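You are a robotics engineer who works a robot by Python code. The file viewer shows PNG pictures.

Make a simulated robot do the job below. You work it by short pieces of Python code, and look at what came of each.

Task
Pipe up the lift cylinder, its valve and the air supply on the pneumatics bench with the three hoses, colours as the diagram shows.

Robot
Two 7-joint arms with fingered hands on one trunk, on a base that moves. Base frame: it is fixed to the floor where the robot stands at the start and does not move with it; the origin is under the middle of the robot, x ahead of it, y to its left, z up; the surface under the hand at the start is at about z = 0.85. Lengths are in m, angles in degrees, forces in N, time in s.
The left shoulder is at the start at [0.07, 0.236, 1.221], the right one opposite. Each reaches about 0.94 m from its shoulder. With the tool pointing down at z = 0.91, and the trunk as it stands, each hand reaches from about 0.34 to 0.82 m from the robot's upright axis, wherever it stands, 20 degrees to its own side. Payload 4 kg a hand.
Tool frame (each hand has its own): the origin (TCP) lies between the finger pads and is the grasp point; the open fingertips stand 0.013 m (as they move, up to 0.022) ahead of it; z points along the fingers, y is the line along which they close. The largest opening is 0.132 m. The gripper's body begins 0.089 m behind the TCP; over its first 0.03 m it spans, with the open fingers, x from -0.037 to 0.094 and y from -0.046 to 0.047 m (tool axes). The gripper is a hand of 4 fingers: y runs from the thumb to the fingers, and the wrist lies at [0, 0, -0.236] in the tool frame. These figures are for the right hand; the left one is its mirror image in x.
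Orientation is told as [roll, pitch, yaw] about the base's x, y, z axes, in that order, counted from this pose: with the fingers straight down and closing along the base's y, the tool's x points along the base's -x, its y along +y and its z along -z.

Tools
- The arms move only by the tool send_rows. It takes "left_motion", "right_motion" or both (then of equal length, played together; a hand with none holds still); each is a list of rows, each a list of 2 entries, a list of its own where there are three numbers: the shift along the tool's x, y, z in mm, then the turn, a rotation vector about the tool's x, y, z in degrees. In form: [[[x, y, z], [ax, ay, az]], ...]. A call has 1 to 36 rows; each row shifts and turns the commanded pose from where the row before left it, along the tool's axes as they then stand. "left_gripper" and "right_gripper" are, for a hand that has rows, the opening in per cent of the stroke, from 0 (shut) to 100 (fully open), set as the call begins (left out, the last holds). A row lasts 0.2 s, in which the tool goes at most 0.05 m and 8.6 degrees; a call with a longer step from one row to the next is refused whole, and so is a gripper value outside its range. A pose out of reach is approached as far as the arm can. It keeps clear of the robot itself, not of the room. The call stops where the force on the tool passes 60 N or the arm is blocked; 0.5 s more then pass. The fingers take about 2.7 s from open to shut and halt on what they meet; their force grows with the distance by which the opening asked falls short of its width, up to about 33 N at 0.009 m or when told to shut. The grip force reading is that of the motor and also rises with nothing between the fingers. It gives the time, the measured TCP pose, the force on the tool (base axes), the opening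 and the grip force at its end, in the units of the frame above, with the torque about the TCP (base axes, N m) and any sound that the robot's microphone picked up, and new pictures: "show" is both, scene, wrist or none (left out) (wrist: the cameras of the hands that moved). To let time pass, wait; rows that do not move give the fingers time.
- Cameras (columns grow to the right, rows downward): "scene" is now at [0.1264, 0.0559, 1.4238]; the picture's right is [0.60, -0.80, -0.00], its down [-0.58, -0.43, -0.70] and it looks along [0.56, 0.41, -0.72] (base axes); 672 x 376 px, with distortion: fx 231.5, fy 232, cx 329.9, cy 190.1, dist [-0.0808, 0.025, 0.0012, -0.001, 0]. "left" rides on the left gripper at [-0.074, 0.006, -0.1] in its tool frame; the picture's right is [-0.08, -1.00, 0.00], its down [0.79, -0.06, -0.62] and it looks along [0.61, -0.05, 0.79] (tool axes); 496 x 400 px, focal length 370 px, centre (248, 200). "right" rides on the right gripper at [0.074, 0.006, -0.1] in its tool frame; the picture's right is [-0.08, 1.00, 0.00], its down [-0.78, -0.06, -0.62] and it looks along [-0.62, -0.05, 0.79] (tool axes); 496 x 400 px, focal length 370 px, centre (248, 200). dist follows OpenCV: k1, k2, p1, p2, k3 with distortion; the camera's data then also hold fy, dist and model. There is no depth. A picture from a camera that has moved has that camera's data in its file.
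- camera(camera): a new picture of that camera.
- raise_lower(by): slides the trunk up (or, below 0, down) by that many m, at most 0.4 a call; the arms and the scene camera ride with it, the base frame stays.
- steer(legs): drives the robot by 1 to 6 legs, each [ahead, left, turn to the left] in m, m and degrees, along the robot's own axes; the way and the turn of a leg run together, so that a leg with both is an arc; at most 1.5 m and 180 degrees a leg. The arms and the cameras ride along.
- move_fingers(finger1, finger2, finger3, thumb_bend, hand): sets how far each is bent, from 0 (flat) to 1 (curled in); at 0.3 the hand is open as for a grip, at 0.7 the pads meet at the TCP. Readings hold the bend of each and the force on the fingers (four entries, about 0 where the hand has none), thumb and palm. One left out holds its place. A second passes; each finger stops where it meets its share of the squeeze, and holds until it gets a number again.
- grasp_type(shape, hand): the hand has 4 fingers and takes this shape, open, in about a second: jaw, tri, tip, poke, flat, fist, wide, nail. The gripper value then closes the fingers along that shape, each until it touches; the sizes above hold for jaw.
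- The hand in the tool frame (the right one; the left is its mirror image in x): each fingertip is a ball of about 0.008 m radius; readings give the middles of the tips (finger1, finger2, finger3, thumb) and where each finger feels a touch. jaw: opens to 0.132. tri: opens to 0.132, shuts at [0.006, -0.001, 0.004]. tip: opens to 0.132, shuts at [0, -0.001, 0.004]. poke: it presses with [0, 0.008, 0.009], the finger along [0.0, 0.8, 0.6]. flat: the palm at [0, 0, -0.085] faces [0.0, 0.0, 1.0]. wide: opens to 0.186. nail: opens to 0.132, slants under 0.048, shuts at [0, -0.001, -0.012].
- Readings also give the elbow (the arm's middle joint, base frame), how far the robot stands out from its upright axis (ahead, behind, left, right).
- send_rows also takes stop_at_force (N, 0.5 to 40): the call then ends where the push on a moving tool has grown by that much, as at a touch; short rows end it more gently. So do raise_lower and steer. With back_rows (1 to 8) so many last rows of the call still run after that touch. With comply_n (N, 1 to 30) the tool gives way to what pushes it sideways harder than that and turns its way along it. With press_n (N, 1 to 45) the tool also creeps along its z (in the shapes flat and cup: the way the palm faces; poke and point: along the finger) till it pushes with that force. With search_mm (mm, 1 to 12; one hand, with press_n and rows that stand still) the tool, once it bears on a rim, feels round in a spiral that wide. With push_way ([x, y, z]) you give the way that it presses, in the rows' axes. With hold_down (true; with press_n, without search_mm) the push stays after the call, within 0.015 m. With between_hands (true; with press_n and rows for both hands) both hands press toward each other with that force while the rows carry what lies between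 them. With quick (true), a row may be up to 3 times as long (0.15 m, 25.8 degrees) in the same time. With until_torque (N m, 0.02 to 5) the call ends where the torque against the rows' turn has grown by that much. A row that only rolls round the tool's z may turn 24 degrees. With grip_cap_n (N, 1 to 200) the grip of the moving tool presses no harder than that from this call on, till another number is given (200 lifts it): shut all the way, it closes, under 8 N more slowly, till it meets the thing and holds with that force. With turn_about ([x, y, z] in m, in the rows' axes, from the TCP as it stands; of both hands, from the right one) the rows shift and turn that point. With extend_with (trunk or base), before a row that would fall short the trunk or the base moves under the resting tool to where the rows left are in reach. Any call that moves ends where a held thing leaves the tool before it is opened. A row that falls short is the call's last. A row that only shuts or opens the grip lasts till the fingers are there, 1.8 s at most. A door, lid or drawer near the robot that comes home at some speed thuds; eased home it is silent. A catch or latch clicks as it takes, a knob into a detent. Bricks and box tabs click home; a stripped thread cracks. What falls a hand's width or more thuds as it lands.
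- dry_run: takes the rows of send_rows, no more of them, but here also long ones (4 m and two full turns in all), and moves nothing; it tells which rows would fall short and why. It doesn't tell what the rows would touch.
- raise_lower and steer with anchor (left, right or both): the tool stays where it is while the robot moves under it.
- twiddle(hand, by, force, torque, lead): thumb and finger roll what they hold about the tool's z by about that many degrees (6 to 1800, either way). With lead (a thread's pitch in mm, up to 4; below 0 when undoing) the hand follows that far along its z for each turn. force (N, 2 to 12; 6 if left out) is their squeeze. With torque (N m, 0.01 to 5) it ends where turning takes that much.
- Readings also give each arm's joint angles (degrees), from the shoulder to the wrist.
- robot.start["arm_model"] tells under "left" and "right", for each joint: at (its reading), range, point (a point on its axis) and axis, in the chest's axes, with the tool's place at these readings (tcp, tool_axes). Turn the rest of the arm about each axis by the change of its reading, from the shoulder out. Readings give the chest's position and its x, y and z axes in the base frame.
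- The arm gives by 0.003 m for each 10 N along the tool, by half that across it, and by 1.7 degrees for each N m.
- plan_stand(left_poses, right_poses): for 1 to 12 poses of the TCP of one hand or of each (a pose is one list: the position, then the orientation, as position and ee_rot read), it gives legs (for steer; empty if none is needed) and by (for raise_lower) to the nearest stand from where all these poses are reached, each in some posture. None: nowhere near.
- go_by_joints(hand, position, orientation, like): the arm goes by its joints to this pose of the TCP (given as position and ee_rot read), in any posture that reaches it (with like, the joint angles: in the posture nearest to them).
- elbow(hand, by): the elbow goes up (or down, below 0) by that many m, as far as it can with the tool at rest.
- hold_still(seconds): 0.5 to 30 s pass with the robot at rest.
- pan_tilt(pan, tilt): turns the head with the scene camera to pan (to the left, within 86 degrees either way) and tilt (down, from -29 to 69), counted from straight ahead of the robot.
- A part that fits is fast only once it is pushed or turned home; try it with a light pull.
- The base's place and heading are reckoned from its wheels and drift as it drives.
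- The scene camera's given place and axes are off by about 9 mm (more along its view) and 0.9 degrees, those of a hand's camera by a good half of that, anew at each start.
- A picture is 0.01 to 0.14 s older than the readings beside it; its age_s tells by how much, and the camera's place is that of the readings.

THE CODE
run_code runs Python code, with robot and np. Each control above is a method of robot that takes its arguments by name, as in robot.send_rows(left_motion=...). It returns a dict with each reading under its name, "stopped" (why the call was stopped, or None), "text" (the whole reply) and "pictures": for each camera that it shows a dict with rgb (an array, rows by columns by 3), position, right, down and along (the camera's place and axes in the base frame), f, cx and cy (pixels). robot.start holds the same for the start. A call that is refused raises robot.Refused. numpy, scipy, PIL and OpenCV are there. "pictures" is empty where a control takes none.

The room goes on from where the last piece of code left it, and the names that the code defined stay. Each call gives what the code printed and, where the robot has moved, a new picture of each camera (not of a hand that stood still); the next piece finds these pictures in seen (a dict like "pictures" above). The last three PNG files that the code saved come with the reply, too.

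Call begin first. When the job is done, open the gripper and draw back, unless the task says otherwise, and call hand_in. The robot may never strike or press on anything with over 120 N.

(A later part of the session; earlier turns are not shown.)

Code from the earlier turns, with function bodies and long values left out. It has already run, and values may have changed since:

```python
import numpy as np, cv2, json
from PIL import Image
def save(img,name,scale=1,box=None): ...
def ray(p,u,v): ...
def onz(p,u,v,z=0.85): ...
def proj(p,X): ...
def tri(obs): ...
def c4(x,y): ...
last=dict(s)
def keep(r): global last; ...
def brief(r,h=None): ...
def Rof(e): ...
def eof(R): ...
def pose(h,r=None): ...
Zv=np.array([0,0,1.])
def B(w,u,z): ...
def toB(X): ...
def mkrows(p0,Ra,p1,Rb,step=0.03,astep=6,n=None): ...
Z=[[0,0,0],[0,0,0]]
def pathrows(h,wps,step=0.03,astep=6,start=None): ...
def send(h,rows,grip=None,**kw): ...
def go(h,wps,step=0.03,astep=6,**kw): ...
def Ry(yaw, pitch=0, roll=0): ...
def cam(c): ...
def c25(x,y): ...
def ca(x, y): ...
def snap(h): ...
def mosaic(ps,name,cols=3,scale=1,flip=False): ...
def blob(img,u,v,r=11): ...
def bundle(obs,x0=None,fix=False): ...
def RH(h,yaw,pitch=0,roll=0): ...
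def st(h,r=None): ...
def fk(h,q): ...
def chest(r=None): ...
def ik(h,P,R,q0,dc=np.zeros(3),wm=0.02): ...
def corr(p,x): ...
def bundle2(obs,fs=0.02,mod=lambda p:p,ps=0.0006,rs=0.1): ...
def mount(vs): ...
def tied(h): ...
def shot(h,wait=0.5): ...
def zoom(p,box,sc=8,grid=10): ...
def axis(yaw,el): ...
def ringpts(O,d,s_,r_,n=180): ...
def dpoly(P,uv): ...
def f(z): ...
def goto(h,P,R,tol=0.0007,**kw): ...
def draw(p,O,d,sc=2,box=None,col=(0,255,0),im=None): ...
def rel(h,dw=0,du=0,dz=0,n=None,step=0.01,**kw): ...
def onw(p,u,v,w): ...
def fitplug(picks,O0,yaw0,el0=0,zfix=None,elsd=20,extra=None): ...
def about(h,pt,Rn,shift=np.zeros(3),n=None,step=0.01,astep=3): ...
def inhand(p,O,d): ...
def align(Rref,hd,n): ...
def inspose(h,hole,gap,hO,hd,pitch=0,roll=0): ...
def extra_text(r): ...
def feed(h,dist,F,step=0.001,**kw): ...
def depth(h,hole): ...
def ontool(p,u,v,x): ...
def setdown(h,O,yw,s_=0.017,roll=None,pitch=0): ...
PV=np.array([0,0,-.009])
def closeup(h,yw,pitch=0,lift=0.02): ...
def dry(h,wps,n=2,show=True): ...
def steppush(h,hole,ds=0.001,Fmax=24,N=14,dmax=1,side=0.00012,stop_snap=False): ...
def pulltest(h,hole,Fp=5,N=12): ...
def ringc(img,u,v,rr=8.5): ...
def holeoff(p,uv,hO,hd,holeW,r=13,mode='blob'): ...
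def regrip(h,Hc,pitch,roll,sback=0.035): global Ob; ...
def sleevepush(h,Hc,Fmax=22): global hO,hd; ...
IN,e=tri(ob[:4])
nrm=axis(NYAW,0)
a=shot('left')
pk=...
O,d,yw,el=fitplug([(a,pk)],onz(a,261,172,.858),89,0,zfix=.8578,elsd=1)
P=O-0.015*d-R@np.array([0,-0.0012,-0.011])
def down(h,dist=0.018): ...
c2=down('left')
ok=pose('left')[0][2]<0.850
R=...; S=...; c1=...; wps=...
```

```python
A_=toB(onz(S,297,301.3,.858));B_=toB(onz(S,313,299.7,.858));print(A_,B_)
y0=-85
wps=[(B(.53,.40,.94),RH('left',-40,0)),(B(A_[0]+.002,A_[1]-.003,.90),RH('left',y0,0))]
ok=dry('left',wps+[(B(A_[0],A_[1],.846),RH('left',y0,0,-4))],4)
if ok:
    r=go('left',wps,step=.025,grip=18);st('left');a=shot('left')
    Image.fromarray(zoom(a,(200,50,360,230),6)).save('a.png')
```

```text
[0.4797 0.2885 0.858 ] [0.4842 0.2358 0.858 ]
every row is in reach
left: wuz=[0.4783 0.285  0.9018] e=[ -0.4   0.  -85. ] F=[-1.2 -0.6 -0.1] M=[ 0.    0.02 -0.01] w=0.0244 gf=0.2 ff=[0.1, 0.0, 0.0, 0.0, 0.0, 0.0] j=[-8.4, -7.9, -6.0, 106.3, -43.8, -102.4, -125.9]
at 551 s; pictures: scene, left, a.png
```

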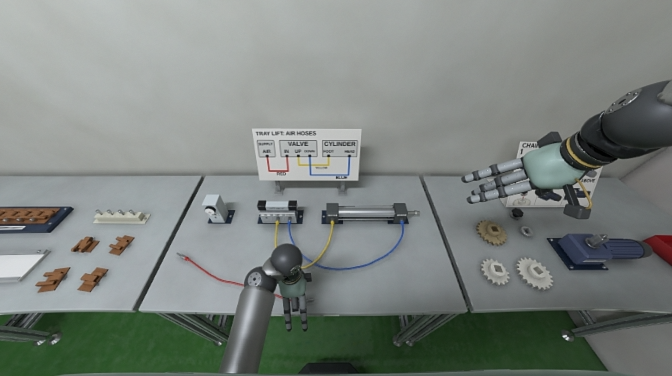

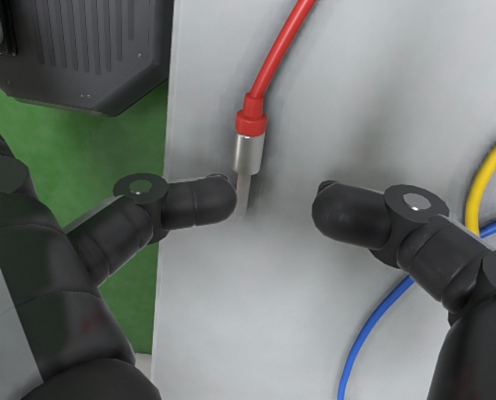

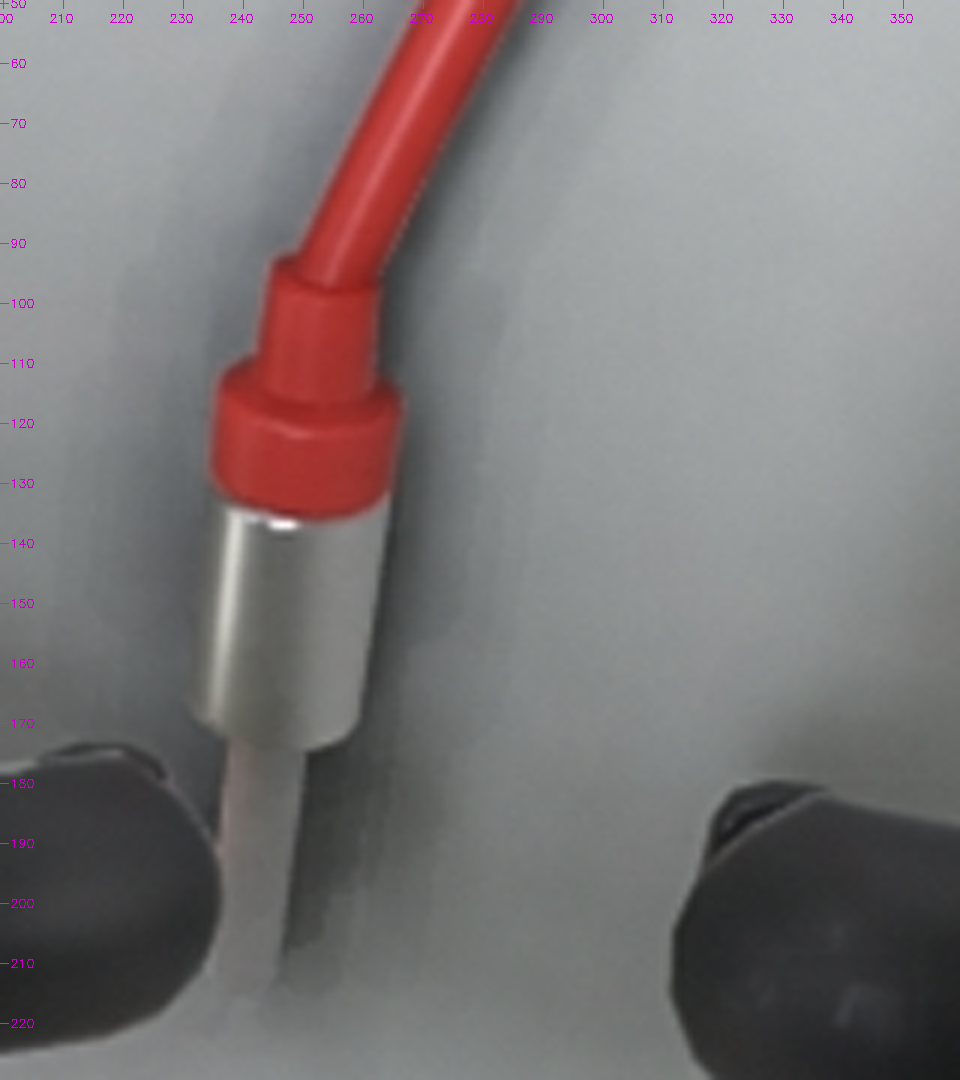

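```python
pk=dict(tp=[(235,211),(246,212.5)],bf=[(232,165),(259.5,168),(245,174.8)],cf=[(234.7,127),(265.3,129.5),(250,136)],cr=[(235.7,115),(267,117.5),(250.5,122),(241,109.5),(263,112.5)])
O,d,yw,el=fitplug([(a,pk)],onz(a,246,166,.858),-85,0,zfix=.8578,elsd=1)
c2=setdown('left',O,yw,0.0155,roll=-0.5,pitch=-15)
ok=pose('left')[0][2]<0.851;print(ok)
def closeup(h,yw,pitch=0,lift=0.02,r1=-0.8,r2=-4):
    send(h,about(h,PV,RH(h,yw,pitch,r1),n=3)+[Z]*2,press_n=3);st(h)
    r=send(h,[Z]*9,grip=0,press_n=3,grip_cap_n=5);st(h)
    r=send(h,about(h,PV,RH(h,yw,pitch,r2),n=4)+[Z]*3,press_n=3);st(h)
    r=send(h,[Z]*6,press_n=4,grip=0,grip_cap_n=12);st(h);print(r[h+'_fingertips'],r.get(h+'_touch'))
    r=rel(h,dz=lift,step=0.004);r=send(h,[Z]*5,grip=0,grip_cap_n=25);st(h);print(r[h+'_fingertips'],r.get(h+'_touch'))
    return shot(h)
if ok:
    c5=closeup('left',yw,-15,0.015,-0.5,-1)
    Image.fromarray(np.hstack([draw(c2,O,d,6,(210,130,350,320)),zoom(c5,(210,130,350,320),6)])).save('a.png')
```

```text
plug [0.4721 0.2629 0.8583] yaw -86.1 el 0.0 rms 0.55 sd [0.2 0.4 0.8 0.2 0.7]
left: wuz=[0.4733 0.2779 0.8727] e=[ -0.5 -10.1 -85.5] F=[-0.3 -0.5 -1.1] M=[-0.   -0.01  0.  ] w=0.0244 gf=0.0 ff=[0.0, 0.1, 0.0, 0.1, 0.1, 0.1] j=[-14.1, -9.0, -6.5, 106.3, -6.5, -91.9, -163.8]
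left: wuz=[0.4731 0.2775 0.8677] e=[ -0.5 -10.1 -85.5] F=[-0.6 -0.2  0.1] M=[ 0.02 -0.01 -0.02] w=0.0244 gf=0.1 ff=[0.1, 0.0, 0.0, 0.0, 0.0, 0.0] j=[-14.0, -8.9, -6.6, 105.4, -6.6, -91.0, -163.7]
None
False
at 558 s; pictures: scene, left
```

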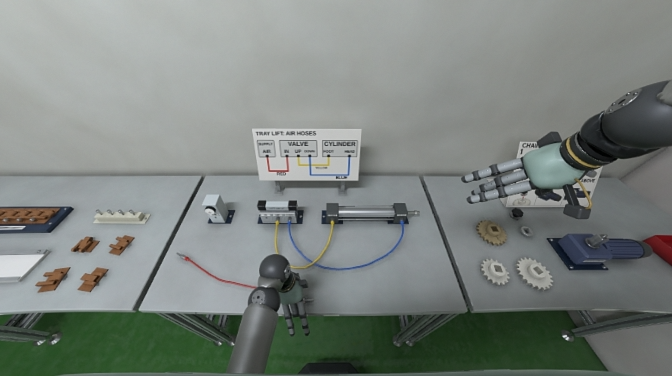

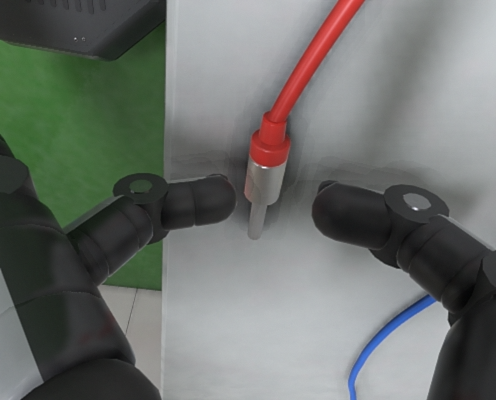

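```python
def gp(pitch,s_=0.0155,roll=-0.5):
    R=RH('left',yw,pitch,roll);return O-s_*d-R@np.array([0,-0.0012,-0.011]),R
P,R=gp(-15);dry('left',[(P+[0,0,.012],R),(P-[0,0,.003],R)],3)
P,R=gp(0);dry('left',[(P+[0,0,.025],R),(P-[0,0,.003],R),(P+[0,0,.04],R)],3)
```

```text
left hand would fall short: row 3 (row 3: the arm would meet the robot's body; short by 0.003 m and 2.0 degrees; another posture of the arm reaches the last pose; with extend_with the robot looks for a place from which the rows are in reach)
every row is in reach
at 558 s; pictures: scene
```

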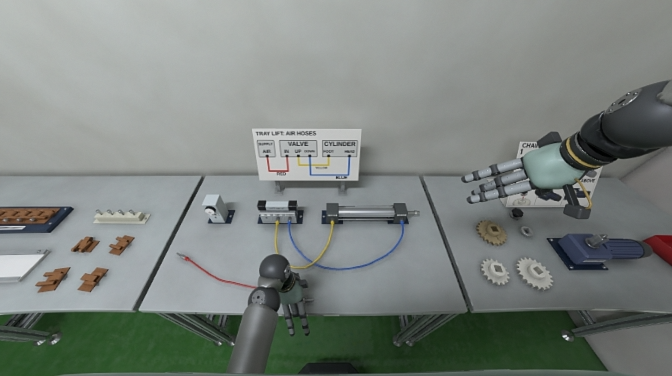

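```python
r=go('left',[(P+[0,0,.025],R)],step=.01,astep=4);st('left')
c2=setdown('left',O,yw,0.0155,roll=-0.5,pitch=0)
ok=pose('left')[0][2]<0.851;print(ok)
if ok:
    c5=closeup('left',yw,0,0.015,-0.5,-1)
    Image.fromarray(np.hstack([draw(c2,O,d,6,(210,130,350,320)),zoom(c5,(210,130,350,320),6)])).save('a.png')
```

```text
left: wuz=[0.4705 0.278  0.8711] e=[ -0.1   0.1 -86.4] F=[-0.4 -0.2  0.3] M=[-0.01 -0.01  0.  ] w=0.0244 gf=0.0 ff=[0.1, 0.0, 0.1, 0.0, 0.1, 0.0] j=[-8.9, 3.4, -22.8, 104.6, -3.2, -95.2, -149.1]
left: wuz=[0.4707 0.2782 0.8603] e=[ -0.9   0.  -85.8] F=[ 0.2 -0.   0.3] M=[-0.02 -0.01 -0.01] w=0.0244 gf=0.0 ff=[0.0, 0.1, 0.0, 0.0, 0.1, 0.1] j=[-8.7, 3.0, -22.3, 102.4, -3.3, -93.9, -149.0]
STOP stopped in row 12 (left hand): the force on the tool changed by as much as was asked; the commanded pose now lies on the row's line, as far along as the tool got
left: wuz=[0.4693 0.2784 0.847 ] e=[ -0.3  -0.4 -85.9] F=[ 0.3 -0.4  1.9] M=[ 0.02 -0.09 -0.01] w=0.024 gf=0.0 ff=[0.0, 0.1, 0.1, 0.0, 2.0, 0.1] j=[-9.2, 3.1, -22.3, 100.9, -3.7, -91.2, -148.7]
[None, None, None, [-0.0003, -0.021, -0.0032]]
True
left: wuz=[0.4693 0.2773 0.8461] e=[ -0.4   0.2 -86.4] F=[-0.3  0.9  3.8] M=[-0.02 -0.03  0.04] w=0.0246 gf=0.1 ff=[0.1, 0.7, 0.1, 0.0, 3.1, 0.0] j=[-8.7, 3.6, -23.1, 100.7, -3.7, -91.4, -148.2]
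left: wuz=[0.4697 0.2769 0.846 ] e=[ -0.4   0.2 -86.4] F=[0.9 1.3 4. ] M=[-0.01  0.02 -0.01] w=0.0105 gf=4.4 ff=[0.1, 6.0, 0.1, 0.0, 6.0, 0.0] j=[-8.8, 3.6, -23.0, 100.6, -3.9, -91.3, -148.2]
left: wuz=[0.4697 0.2768 0.846 ] e=[ -1.2  -0.1 -86. ] F=[-0.1  0.8  5. ] M=[-0.01 -0.05  0.01] w=0.0104 gf=5.1 ff=[0.1, 5.6, 0.0, 0.0, 7.1, 0.0] j=[-8.7, 2.7, -22.1, 100.2, -4.1, -92.0, -148.6]
left: wuz=[0.4699 0.2767 0.846 ] e=[ -1.1  -0.1 -86. ] F=[0.1 0.5 4.4] M=[ 0.02 -0.    0.  ] w=0.0094 gf=12.2 ff=[0.1, 10.8, 0.0, 0.0, 12.8, 0.0] j=[-8.7, 2.7, -22.1, 100.2, -4.2, -92.0, -148.6]
[[-0.0226, 0.0838, 0.0015], [-0.0004, 0.0111, -0.0119], [0.0225, 0.0771, 0.0035], [-0.0002, -0.0147, -0.0136]] [None, [-0.0002, 0.0054, -0.0107], None, [0.0002, -0.0102, -0.0095]]
left: wuz=[0.4677 0.2766 0.8593] e=[ -1.2   0.  -86.1] F=[-0.4  1.2 -1.4] M=[ 0.05  0.01 -0.01] w=0.0066 gf=24.2 ff=[0.0, 22.1, 0.0, 0.0, 21.9, 0.0] j=[-8.9, 2.6, -22.0, 102.4, -4.5, -94.2, -148.4]
[[-0.0231, 0.0894, -0.0017], [0.0003, 0.0102, -0.0126], [0.0223, 0.0778, 0.003], [0.0, -0.0136, -0.0131]] [None, [-0.0004, 0.0063, -0.0114], None, [-0.0004, -0.0077, -0.011]]
at 573 s; pictures: scene, left, a.png
```

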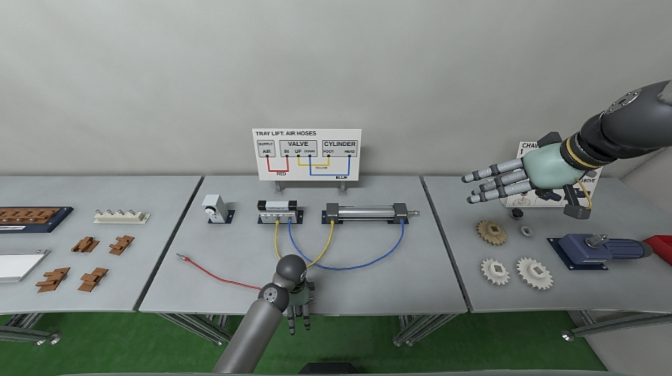

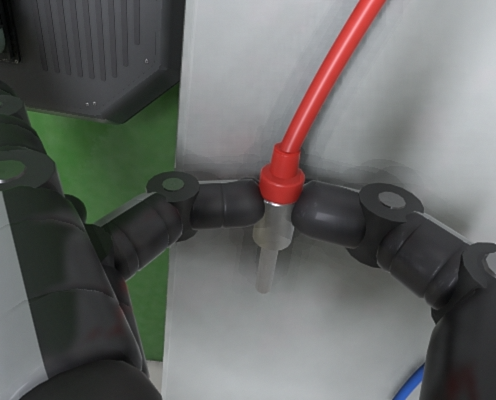

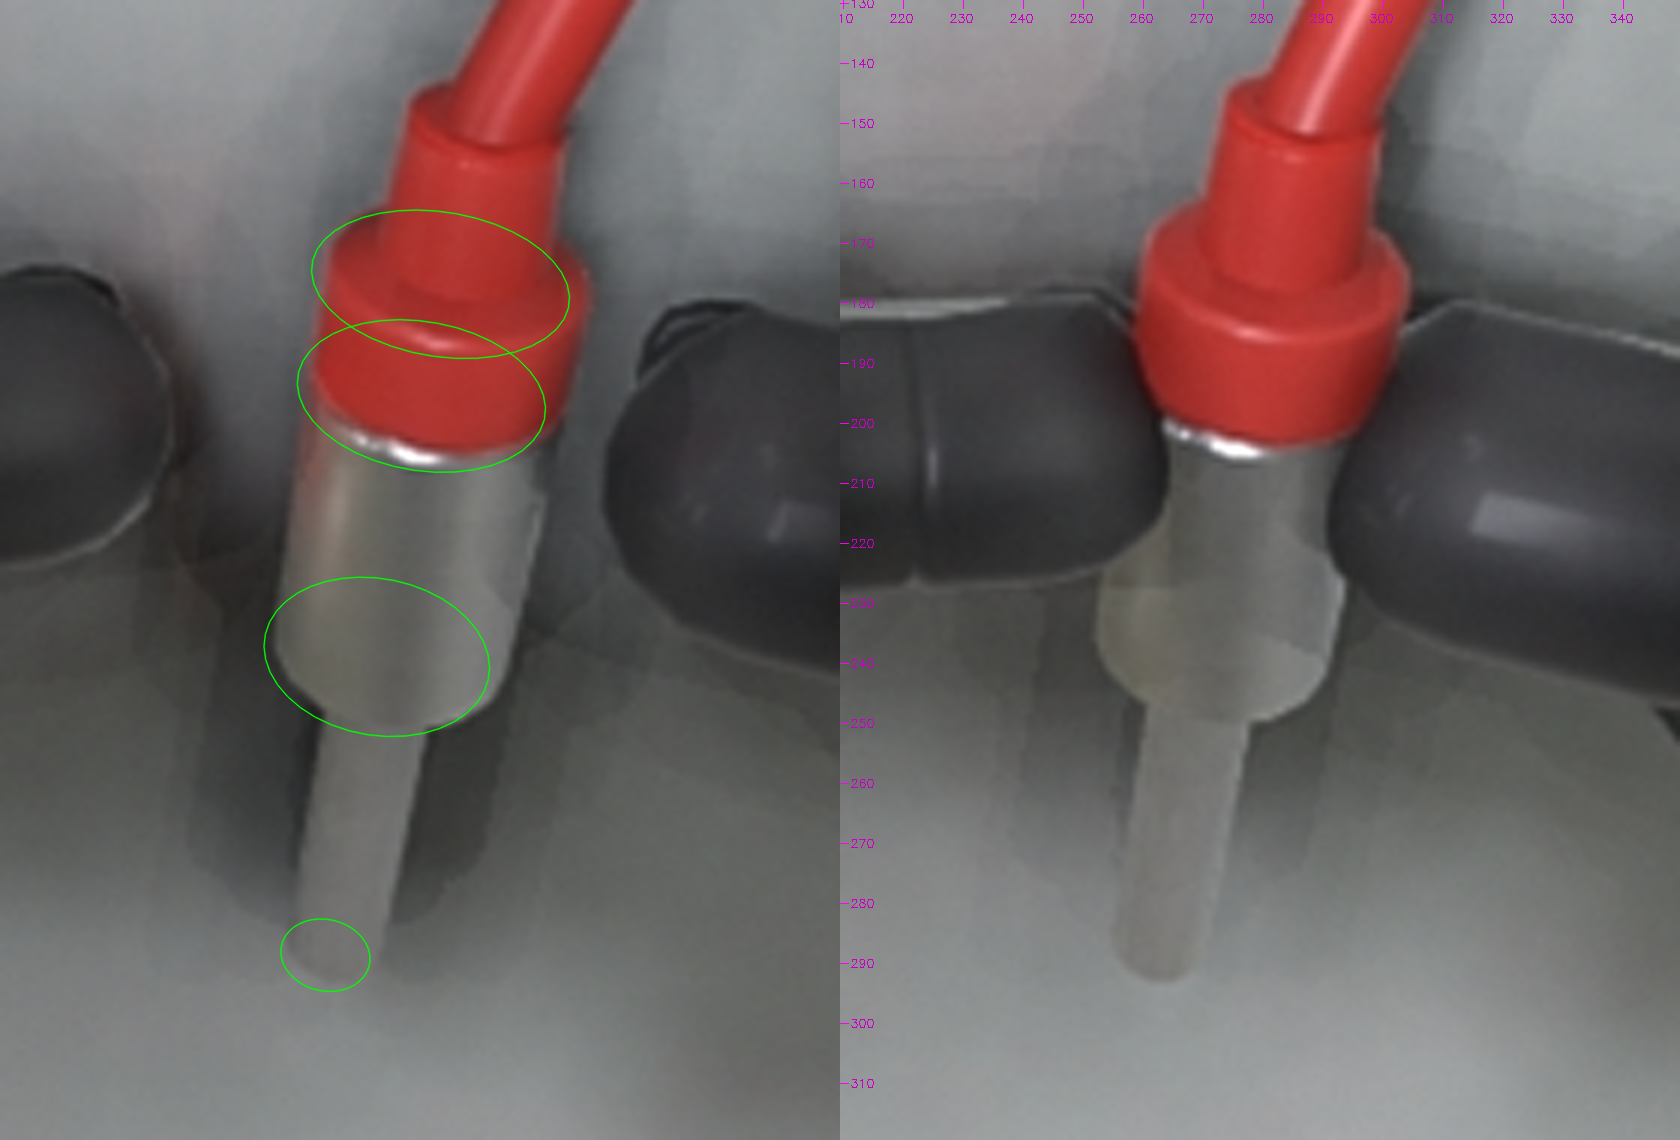

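```python
pk=dict(tp=[(255,286),(270.5,288),(262.7,293.3)],bf=[(252.2,233.5),(290.7,239),(272,250),(259,245.5),(285,248)],cf=[(281,203.7),(266,199.7),(293,202.5)],cr=[(259.7,173.5),(304.3,177),(282,186),(265,165.3),(301,169.7),(268,182),(297,184)])
O1,d1,yw1,el=fitplug([(c5,pk)],O+[0,0,.015],yw,0,elsd=10)
hO,hd=inhand(c5,O1,d1);print(hO,hd)
hole=IN
P,R=inspose('left',hole,0.035,hO,hd,0,-22)
wps=[(B(.475,.28,.905),RH('left',-84,0,-1)),(B(.57,.36,.915),RH('left',-50,0,-2)),(B(.66,.425,.912),RH('left',-10,0,-6))]
if dry('left',wps,4):
    r=go('left',wps,step=.012,astep=4);st('left')
    r=keep(robot.raise_lower(by=-0.06,anchor='left'));print(r['stopped']);st('left')
    wps=[(P+B(-.015,0,.012),R),(P,R)]
    if dry('left',wps+[(P+nrm*.052,R)],4):
        r=go('left',wps,step=.01,astep=4);st('left')
c6=shot('left');st('left')
Image.fromarray(zoom(c6,(200,130,360,370),5)).save('a.png')
```

```text
plug [0.4701 0.2622 0.8707] yaw -86.3 el -0.0 rms 0.62 sd [0.2 0.4 0.5 0.2 0.4]
[ 0.0145 -0.0012 -0.0114] [1.     0.0041 0.0004]
every row is in reach
left: wuz=[0.6604 0.4252 0.9123] e=[ -6.    0.3 -10.1] F=[-0.4 -0.7 -0.3] M=[-0.02  0.01 -0.01] w=0.0064 gf=24.9 ff=[0.0, 22.0, 0.0, 0.0, 21.5, 0.1] j=[18.5, -1.9, 4.7, 79.0, 16.4, -99.1, -119.0]
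None
left: wuz=[0.6601 0.4249 0.9124] e=[ -5.9   0.2 -10.2] F=[ 0.3 -0.2 -0.2] M=[ 0.02  0.01 -0.01] w=0.0064 gf=24.4 ff=[0.0, 22.0, 0.1, 0.0, 21.4, 0.0] j=[19.6, 0.8, 0.6, 86.6, 20.6, -108.4, -119.6]
every row is in reach
left: wuz=[0.7085 0.4246 0.8857] e=[-22.   -0.2  -0.4] F=[-0.5 -0.6 -0.4] M=[-0.01 -0.01 -0.02] w=0.0064 gf=25.1 ff=[0.0, 21.8, 0.0, 0.0, 21.4, 0.1] j=[31.4, -6.5, 23.4, 67.3, 21.1, -101.4, -126.7]
left: wuz=[0.7083 0.4246 0.8858] e=[-21.9  -0.2  -0.4] F=[1.1 0.2 0.7] M=[0.01 0.01 0.  ] w=0.0064 gf=25.2 ff=[0.0, 21.9, 0.1, 0.0, 21.4, 0.1] j=[31.3, -6.5, 23.4, 67.4, 21.1, -101.4, -126.7]
at 583 s; pictures: scene, right, left, a.png
```

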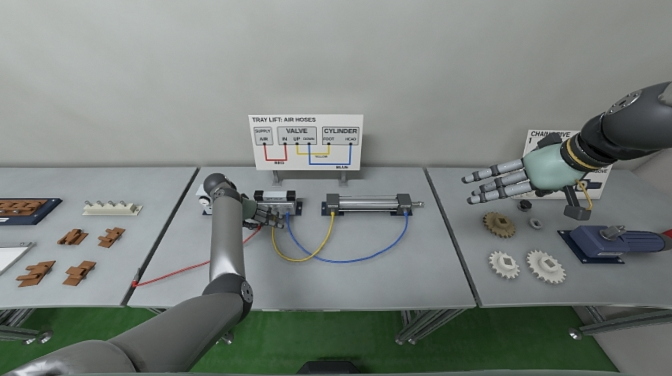

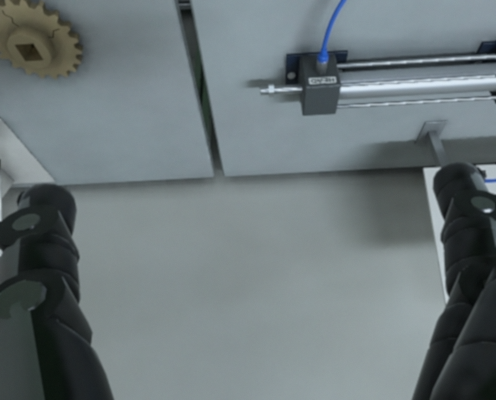

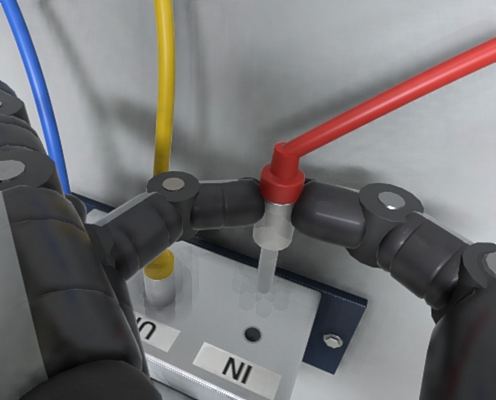

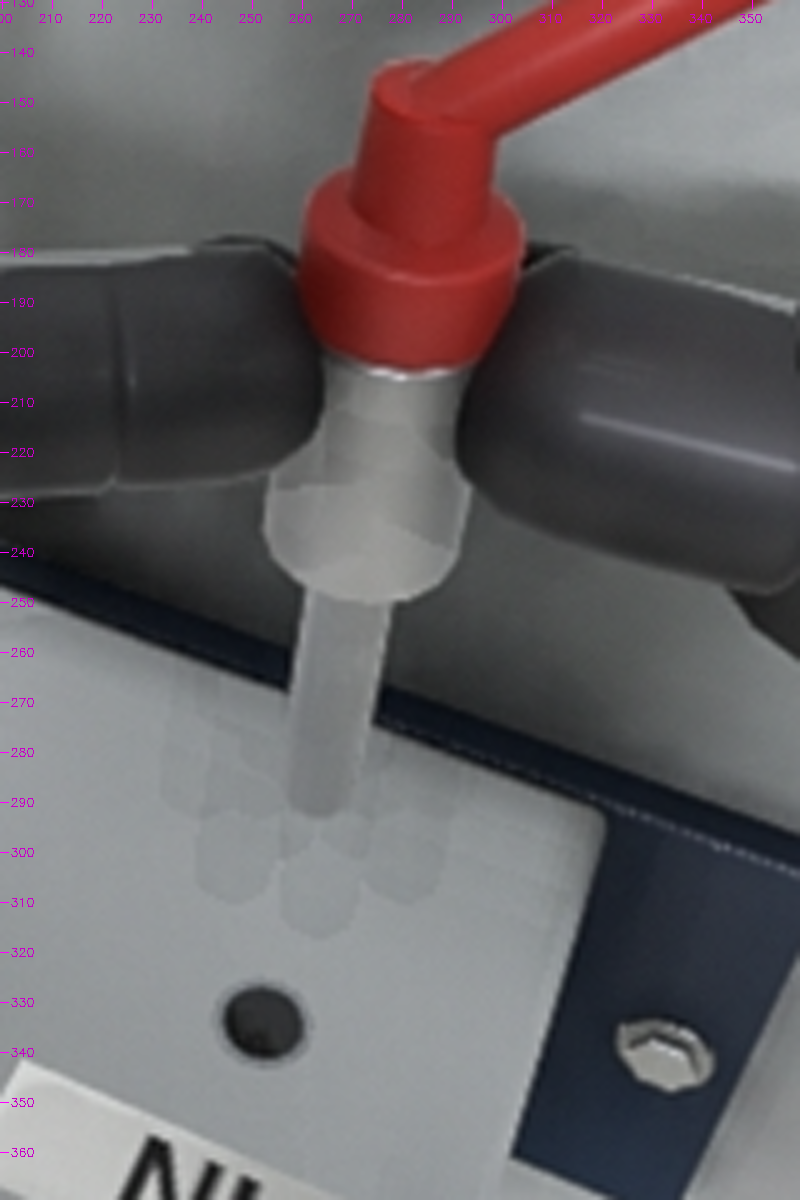

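```python
S=cam('scene');save(S['rgb'],'a.png',8,(100,230,240,320))
print(toB(onz(S,135,284,.857)),toB(onz(S,133,291,.857)),toB(onz(S,205,263,.857)))
r=keep(robot.pan_tilt(pan=45,tilt=50));S2=r['pictures']['scene'];save(S2['rgb'],'b.png',2.2)
```

```text
[0.5145 0.8224 0.857 ] [0.4919 0.8166 0.857 ] [0.5891 0.6091 0.857 ]
at 584 s; pictures: scene, a.png, b.png
```

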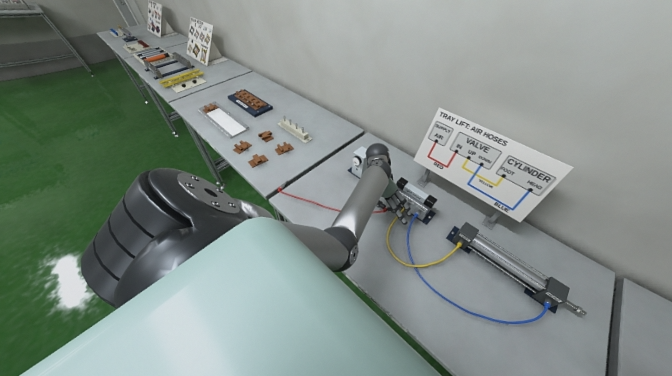

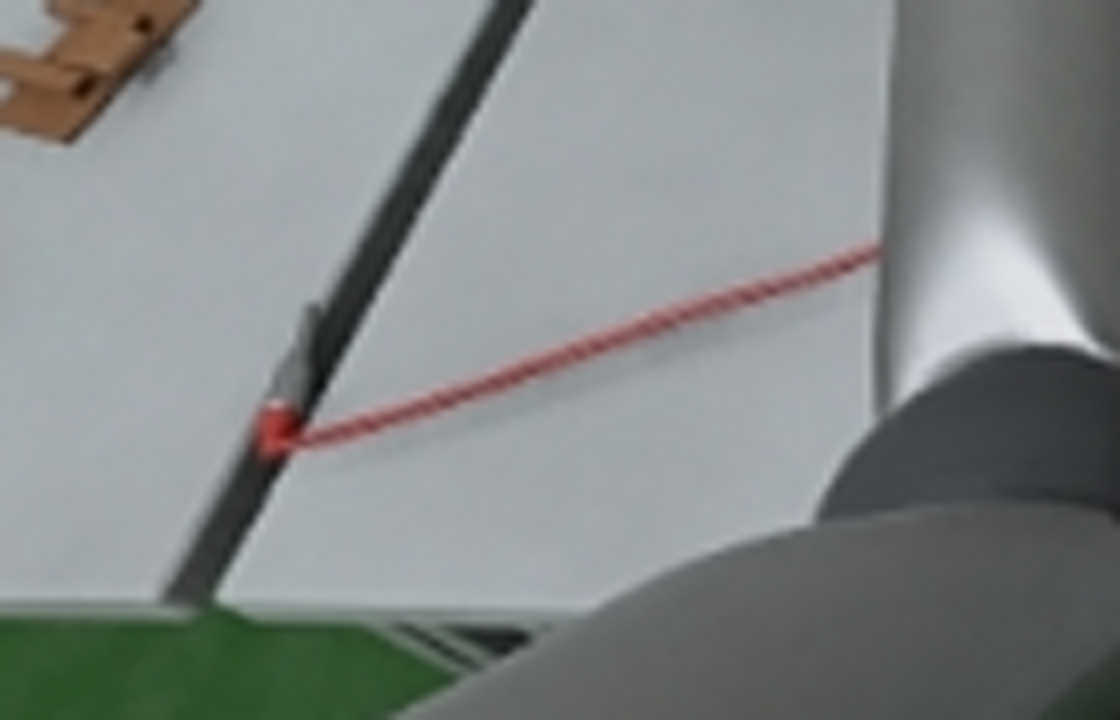

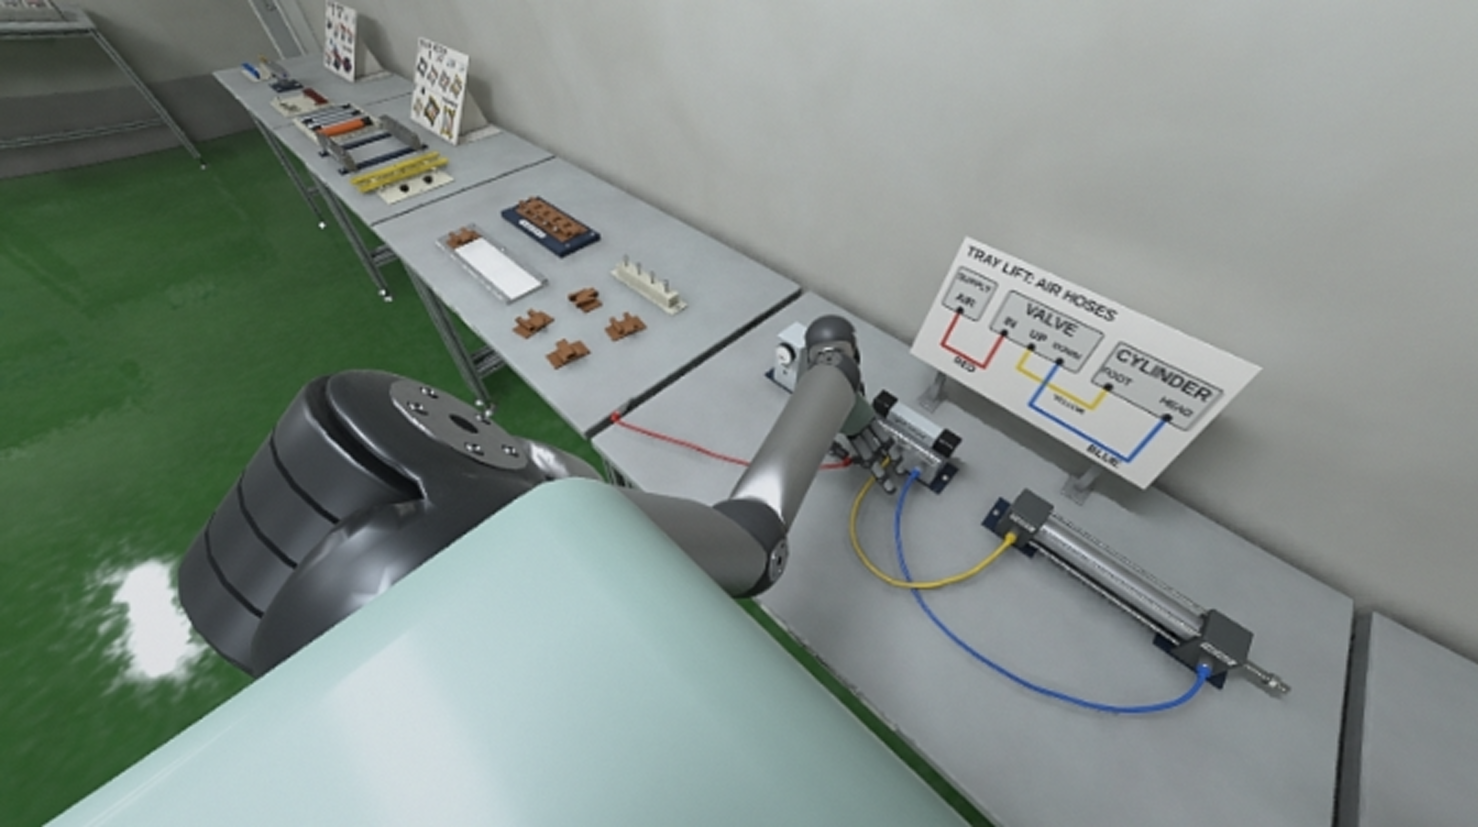

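```python
r=keep(robot.pan_tilt(pan=20,tilt=47))
pk=dict(tp=[(255.5,286),(271,288),(263,293.2)],bf=[(252.6,233.5),(291,239),(272,250.2),(259,245.7),(285,248.3)],cf=[(281,203.3),(266,199.7),(293,202.5)],cr=[(259.7,173.5),(304.5,177),(282,186),(265,165.3),(301,169.7),(268,182),(297,184)])
O1,d1,yw1,el=fitplug([(c6,pk)],c6['tp']+c6['tR']@hO,0,0,elsd=10)
hO,hd=inhand(c6,O1,d1);print(hO,hd)
H,g,lat=holeoff(c6,(252.5,334),hO,hd,hole)
P,R=inspose('left',H,0.02,hO,hd,0,-36)
if dry('left',[(P,R),(P+nrm*.045,R)],4):
    r=go('left',[(P,R)],step=.005,astep=2);c7=shot('left');st('left')
    H,g,lat=holeoff(c7,proj(c7,H),hO,hd,hole,12)
    Image.fromarray(np.hstack([zoom(c7,(200,150,360,350),5),draw(c7,c7['tp']+c7['tR']@hO,c7['tR']@hd,5,(200,150,360,350))])).save('a.png')
```

```text
plug [0.7227 0.43   0.8961] yaw -0.5 el 0.2 rms 0.69 sd [0.5 0.1 0.5 0.2 0.4]
[ 0.0144 -0.0013 -0.0115] [1.     0.0007 0.0006]
blob [252.2 334.2  15.6] hole [0.7858 0.4277 0.8956] gap 34.6 lat u,z [-1.4462 -0.5153] dir [-0.4521  0.1835]
every row is in reach
left: wuz=[0.7224 0.4222 0.8856] e=[-36.2  -0.1  -0.9] F=[ 0.   0.9 -0.8] M=[-0.01  0.01 -0.01] w=0.0063 gf=24.9 ff=[0.0, 21.2, 0.1, 0.0, 20.6, 0.0] j=[40.2, -6.1, 40.5, 54.5, 17.1, -102.2, -133.1]
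blob [258.6 320.6  16.6] hole [0.7858 0.4297 0.8951] gap 20.4 lat u,z [0.7371 0.8556] dir [-0.9546  0.0969]
at 588 s; pictures: scene, left, a.png
```

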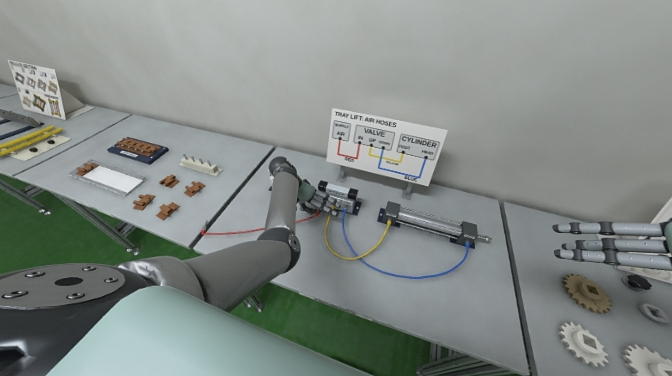

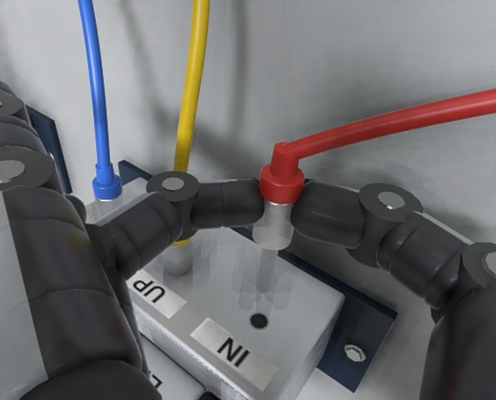

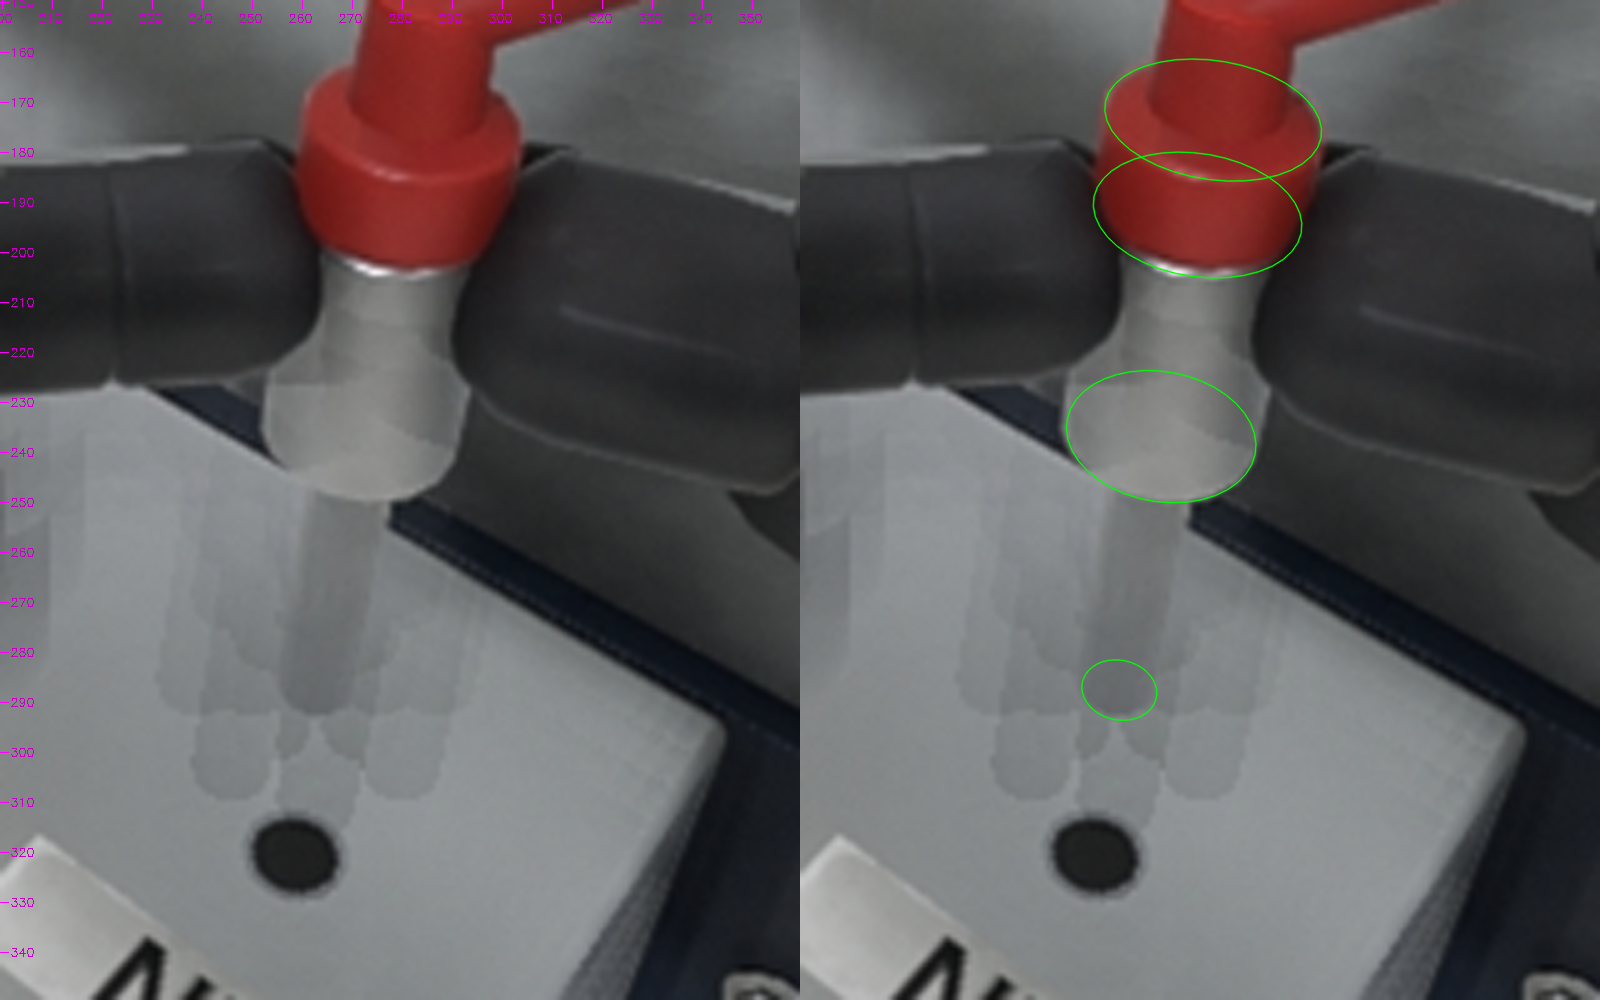

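```python
hd=hd+np.array([0,.006,.010]);hd/=np.linalg.norm(hd)
H,g,lat=holeoff(c7,proj(c7,H),hO,hd,hole,12)
p,R=pose('left');r=send('left',mkrows(p,R,p+lat+nrm*(g-.012),R,.004));c7=shot('left');st('left')
H,g,lat=holeoff(c7,proj(c7,H),hO,hd,hole,11)
if np.linalg.norm(lat)>0.0006:
    p,R=pose('left');r=send('left',mkrows(p,R,p+lat*.9+nrm*.001,R,n=2));c7=shot('left');st('left')
    H,g,lat=holeoff(c7,proj(c7,H),hO,hd,hole,11)
if np.linalg.norm(lat)<0.0009:
    r=feed('left',g+0.013,4,step=.0015);depth('left',H)
c8=shot('left',0)
Image.fromarray(np.hstack([draw(c,c['tp']+c['tR']@hO,c['tR']@hd,5,(200,150,360,350)) for c in(c7,c8)])).save('a.png')
```

```text
blob [258.6 320.6  16.6] hole [0.7858 0.4297 0.8951] gap 20.4 lat u,z [1.0433 0.9846] dir [-1.5702 -0.1624]
left: wuz=[0.7303 0.4228 0.8866] e=[-36.2  -0.1  -0.9] F=[0.2 0.1 0.2] M=[-0.   -0.01  0.02] w=0.0063 gf=24.9 ff=[0.0, 21.2, 0.0, 0.1, 20.7, 0.0] j=[41.7, -5.2, 40.8, 51.7, 16.7, -101.1, -132.6]
blob [259.9 306.2  16.3] hole [0.7858 0.4293 0.8949] gap 12.4 lat u,z [-0.0549 -0.1922] dir [-1.5702 -0.1624]
STOP stopped in row 16 (left hand): the force on the tool changed by as much as was asked; the commanded pose now lies on the row's line, as far along as the tool got
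left: wuz=[0.7501 0.422  0.886 ] e=[-36.2  -0.1  -0.9] F=[-1.2  0.7  1.2] M=[-0.02 -0.03  0.02] w=0.0063 gf=24.5 ff=[0.0, 21.4, 0.0, 0.0, 21.3, 0.0] j=[45.9, -3.0, 42.0, 43.3, 15.4, -97.1, -131.2]
tip past face 7.3 mm lat [-0.5559 -0.4078]
at 593 s; pictures: scene, left, a.png
```

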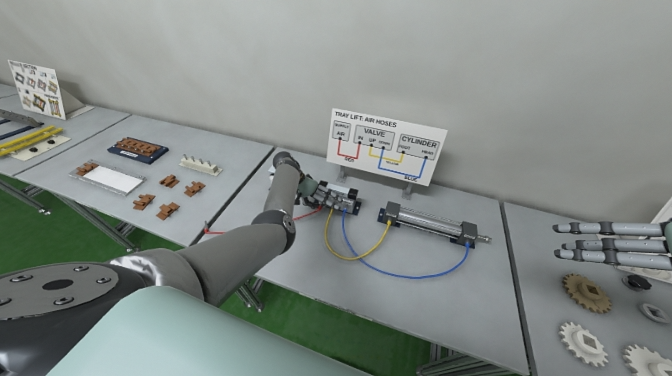

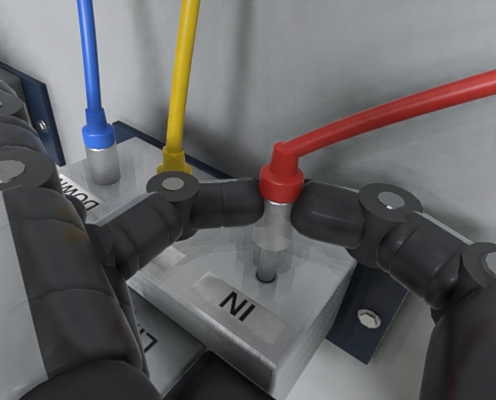

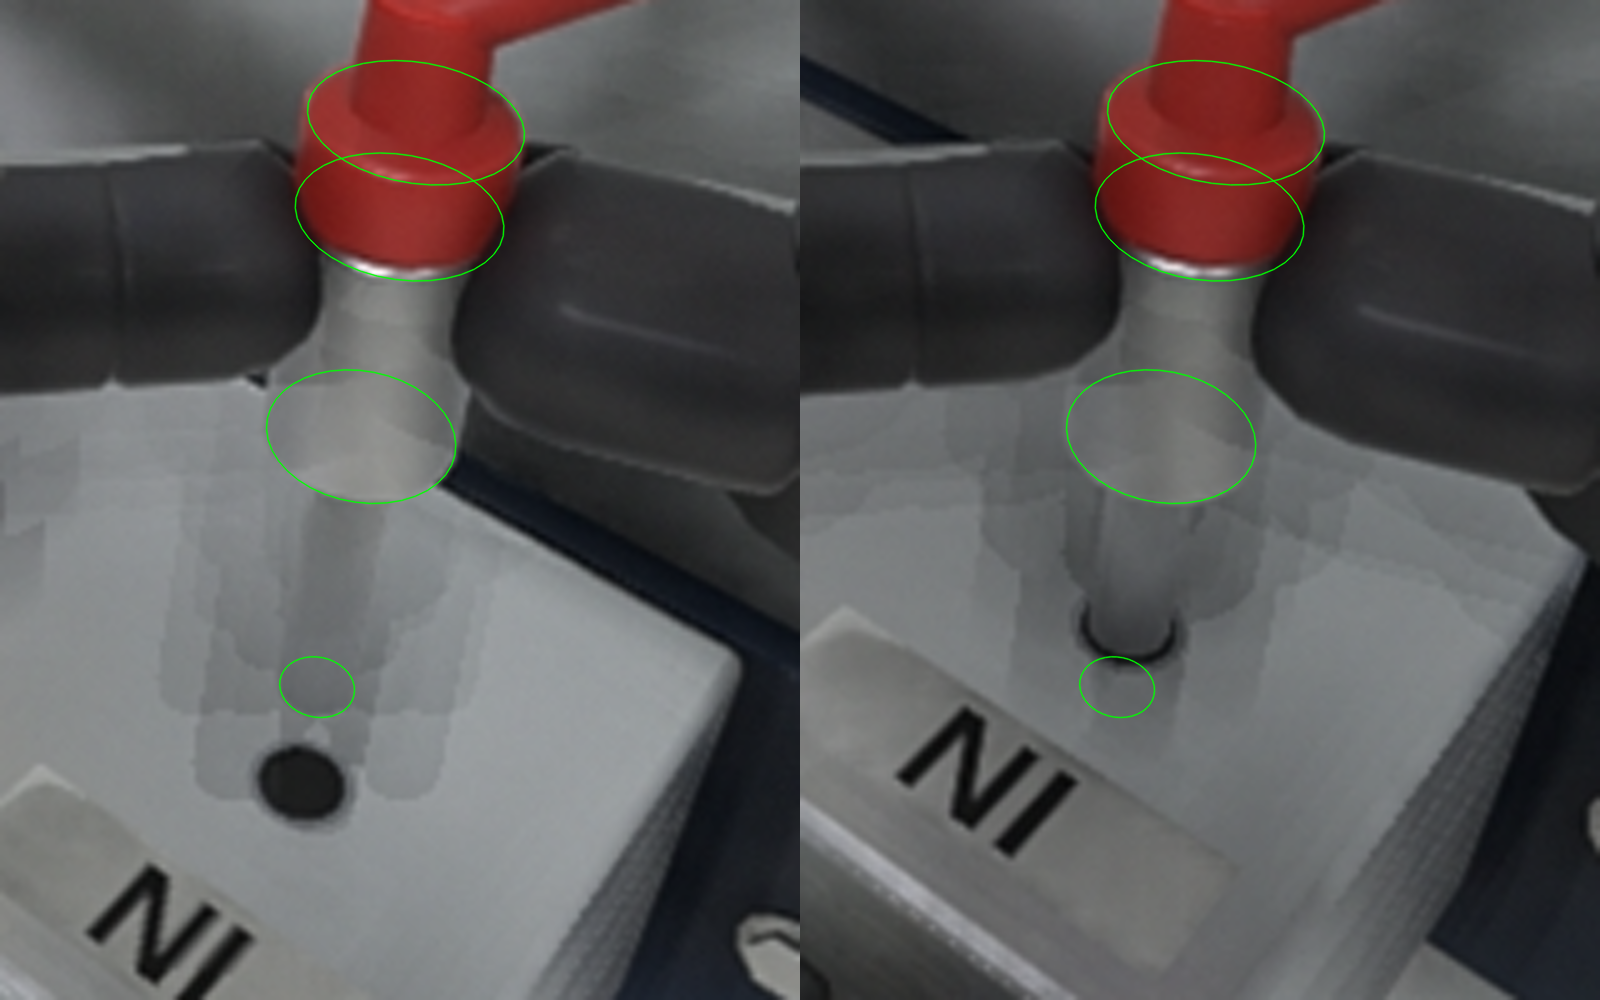

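```python
r=send('left',[Z]*2,grip=0,grip_cap_n=33)
steppush('left',H,0.0015,23,24,dmax=.021)
c8=shot('left',0);print(last.get('left_touch'));st('left')
Image.fromarray(draw(c8,c8['tp']+c8['tR']@hO,c8['tR']@hd,5,(200,150,360,350))).save('a.png')
S=cam('scene');save(S['rgb'],'b.png',8,(160,180,300,270))
```

```text
depth 9.3 F [-4.9  0.8  0.6] M [-0.01 -0.05  0.02] [0.1, 29.5, 0.1, 0.1, 29.0, 0.0] 0.0051
depth 9.6 F [-6.6  1.2  1. ] M [-0.   -0.09  0.06] [0.0, 29.6, 0.0, 0.0, 29.5, 0.0] 0.0051
depth 10.3 F [-8.2  1.3  0.8] M [ 0.01 -0.09  0.04] [0.1, 30.1, 0.1, 0.1, 29.0, 0.1] 0.0051
depth 12.3 F [-6.2  1.   1. ] M [ 0.   -0.07  0.01] [0.0, 30.2, 0.0, 0.0, 29.2, 0.0] 0.0056
depth 12.4 F [-5.2  0.6  1.4] M [ 0.02 -0.07  0.01] [0.0, 30.2, 0.0, 0.1, 29.3, 0.0] 0.0056
depth 14.8 F [-5.6  0.2  1.4] M [-0.05 -0.09  0.01] [0.0, 30.1, 0.2, 0.0, 28.8, 0.1] 0.0053
depth 14.2 F [-9.5  0.8  2. ] M [ 0.04 -0.1   0.04] [0.0, 30.8, 0.3, 0.1, 29.1, 0.1] 0.0052
depth 15.7 F [-12.6   1.5   3. ] M [-0.05 -0.12  0.05] [0.0, 30.4, 0.6, 0.0, 29.6, 0.0] 0.0052
depth 16.4 F [-15.    0.9   2.7] M [ 0.01 -0.2   0.07] [0.0, 30.6, 0.5, 0.1, 29.1, 0.1] 0.0052
depth 16.8 F [-16.5   1.8   3.2] M [-0.05 -0.18  0.1 ] [0.1, 30.6, 0.6, 0.0, 29.8, 0.0] 0.0052
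depth 19.0 F [-19.3   1.4   4.3] M [-0.03 -0.23  0.11] [0.1, 31.4, 0.7, 0.0, 29.5, 0.0] 0.0058
depth 22.5 F [-15.4   1.5   3.8] M [-0.04 -0.14  0.05] [0.0, 31.1, 0.7, 0.1, 30.1, 0.1] 0.0058
[None, [0.0001, 0.006, -0.0108], [0.023, 0.0751, 0.0085], [0.0008, -0.008, -0.0126]]
left: wuz=[0.7652 0.4221 0.8872] e=[-36.5   0.   -0.9] F=[-14.3   1.3   3.8] M=[-0.04 -0.14  0.05] w=0.0058 gf=33.4 ff=[0.0, 31.1, 0.7, 0.1, 30.1, 0.1] j=[50.6, 0.3, 43.4, 32.8, 13.5, -92.2, -129.4]
at 605 s; pictures: scene, left, a.png, b.png
```

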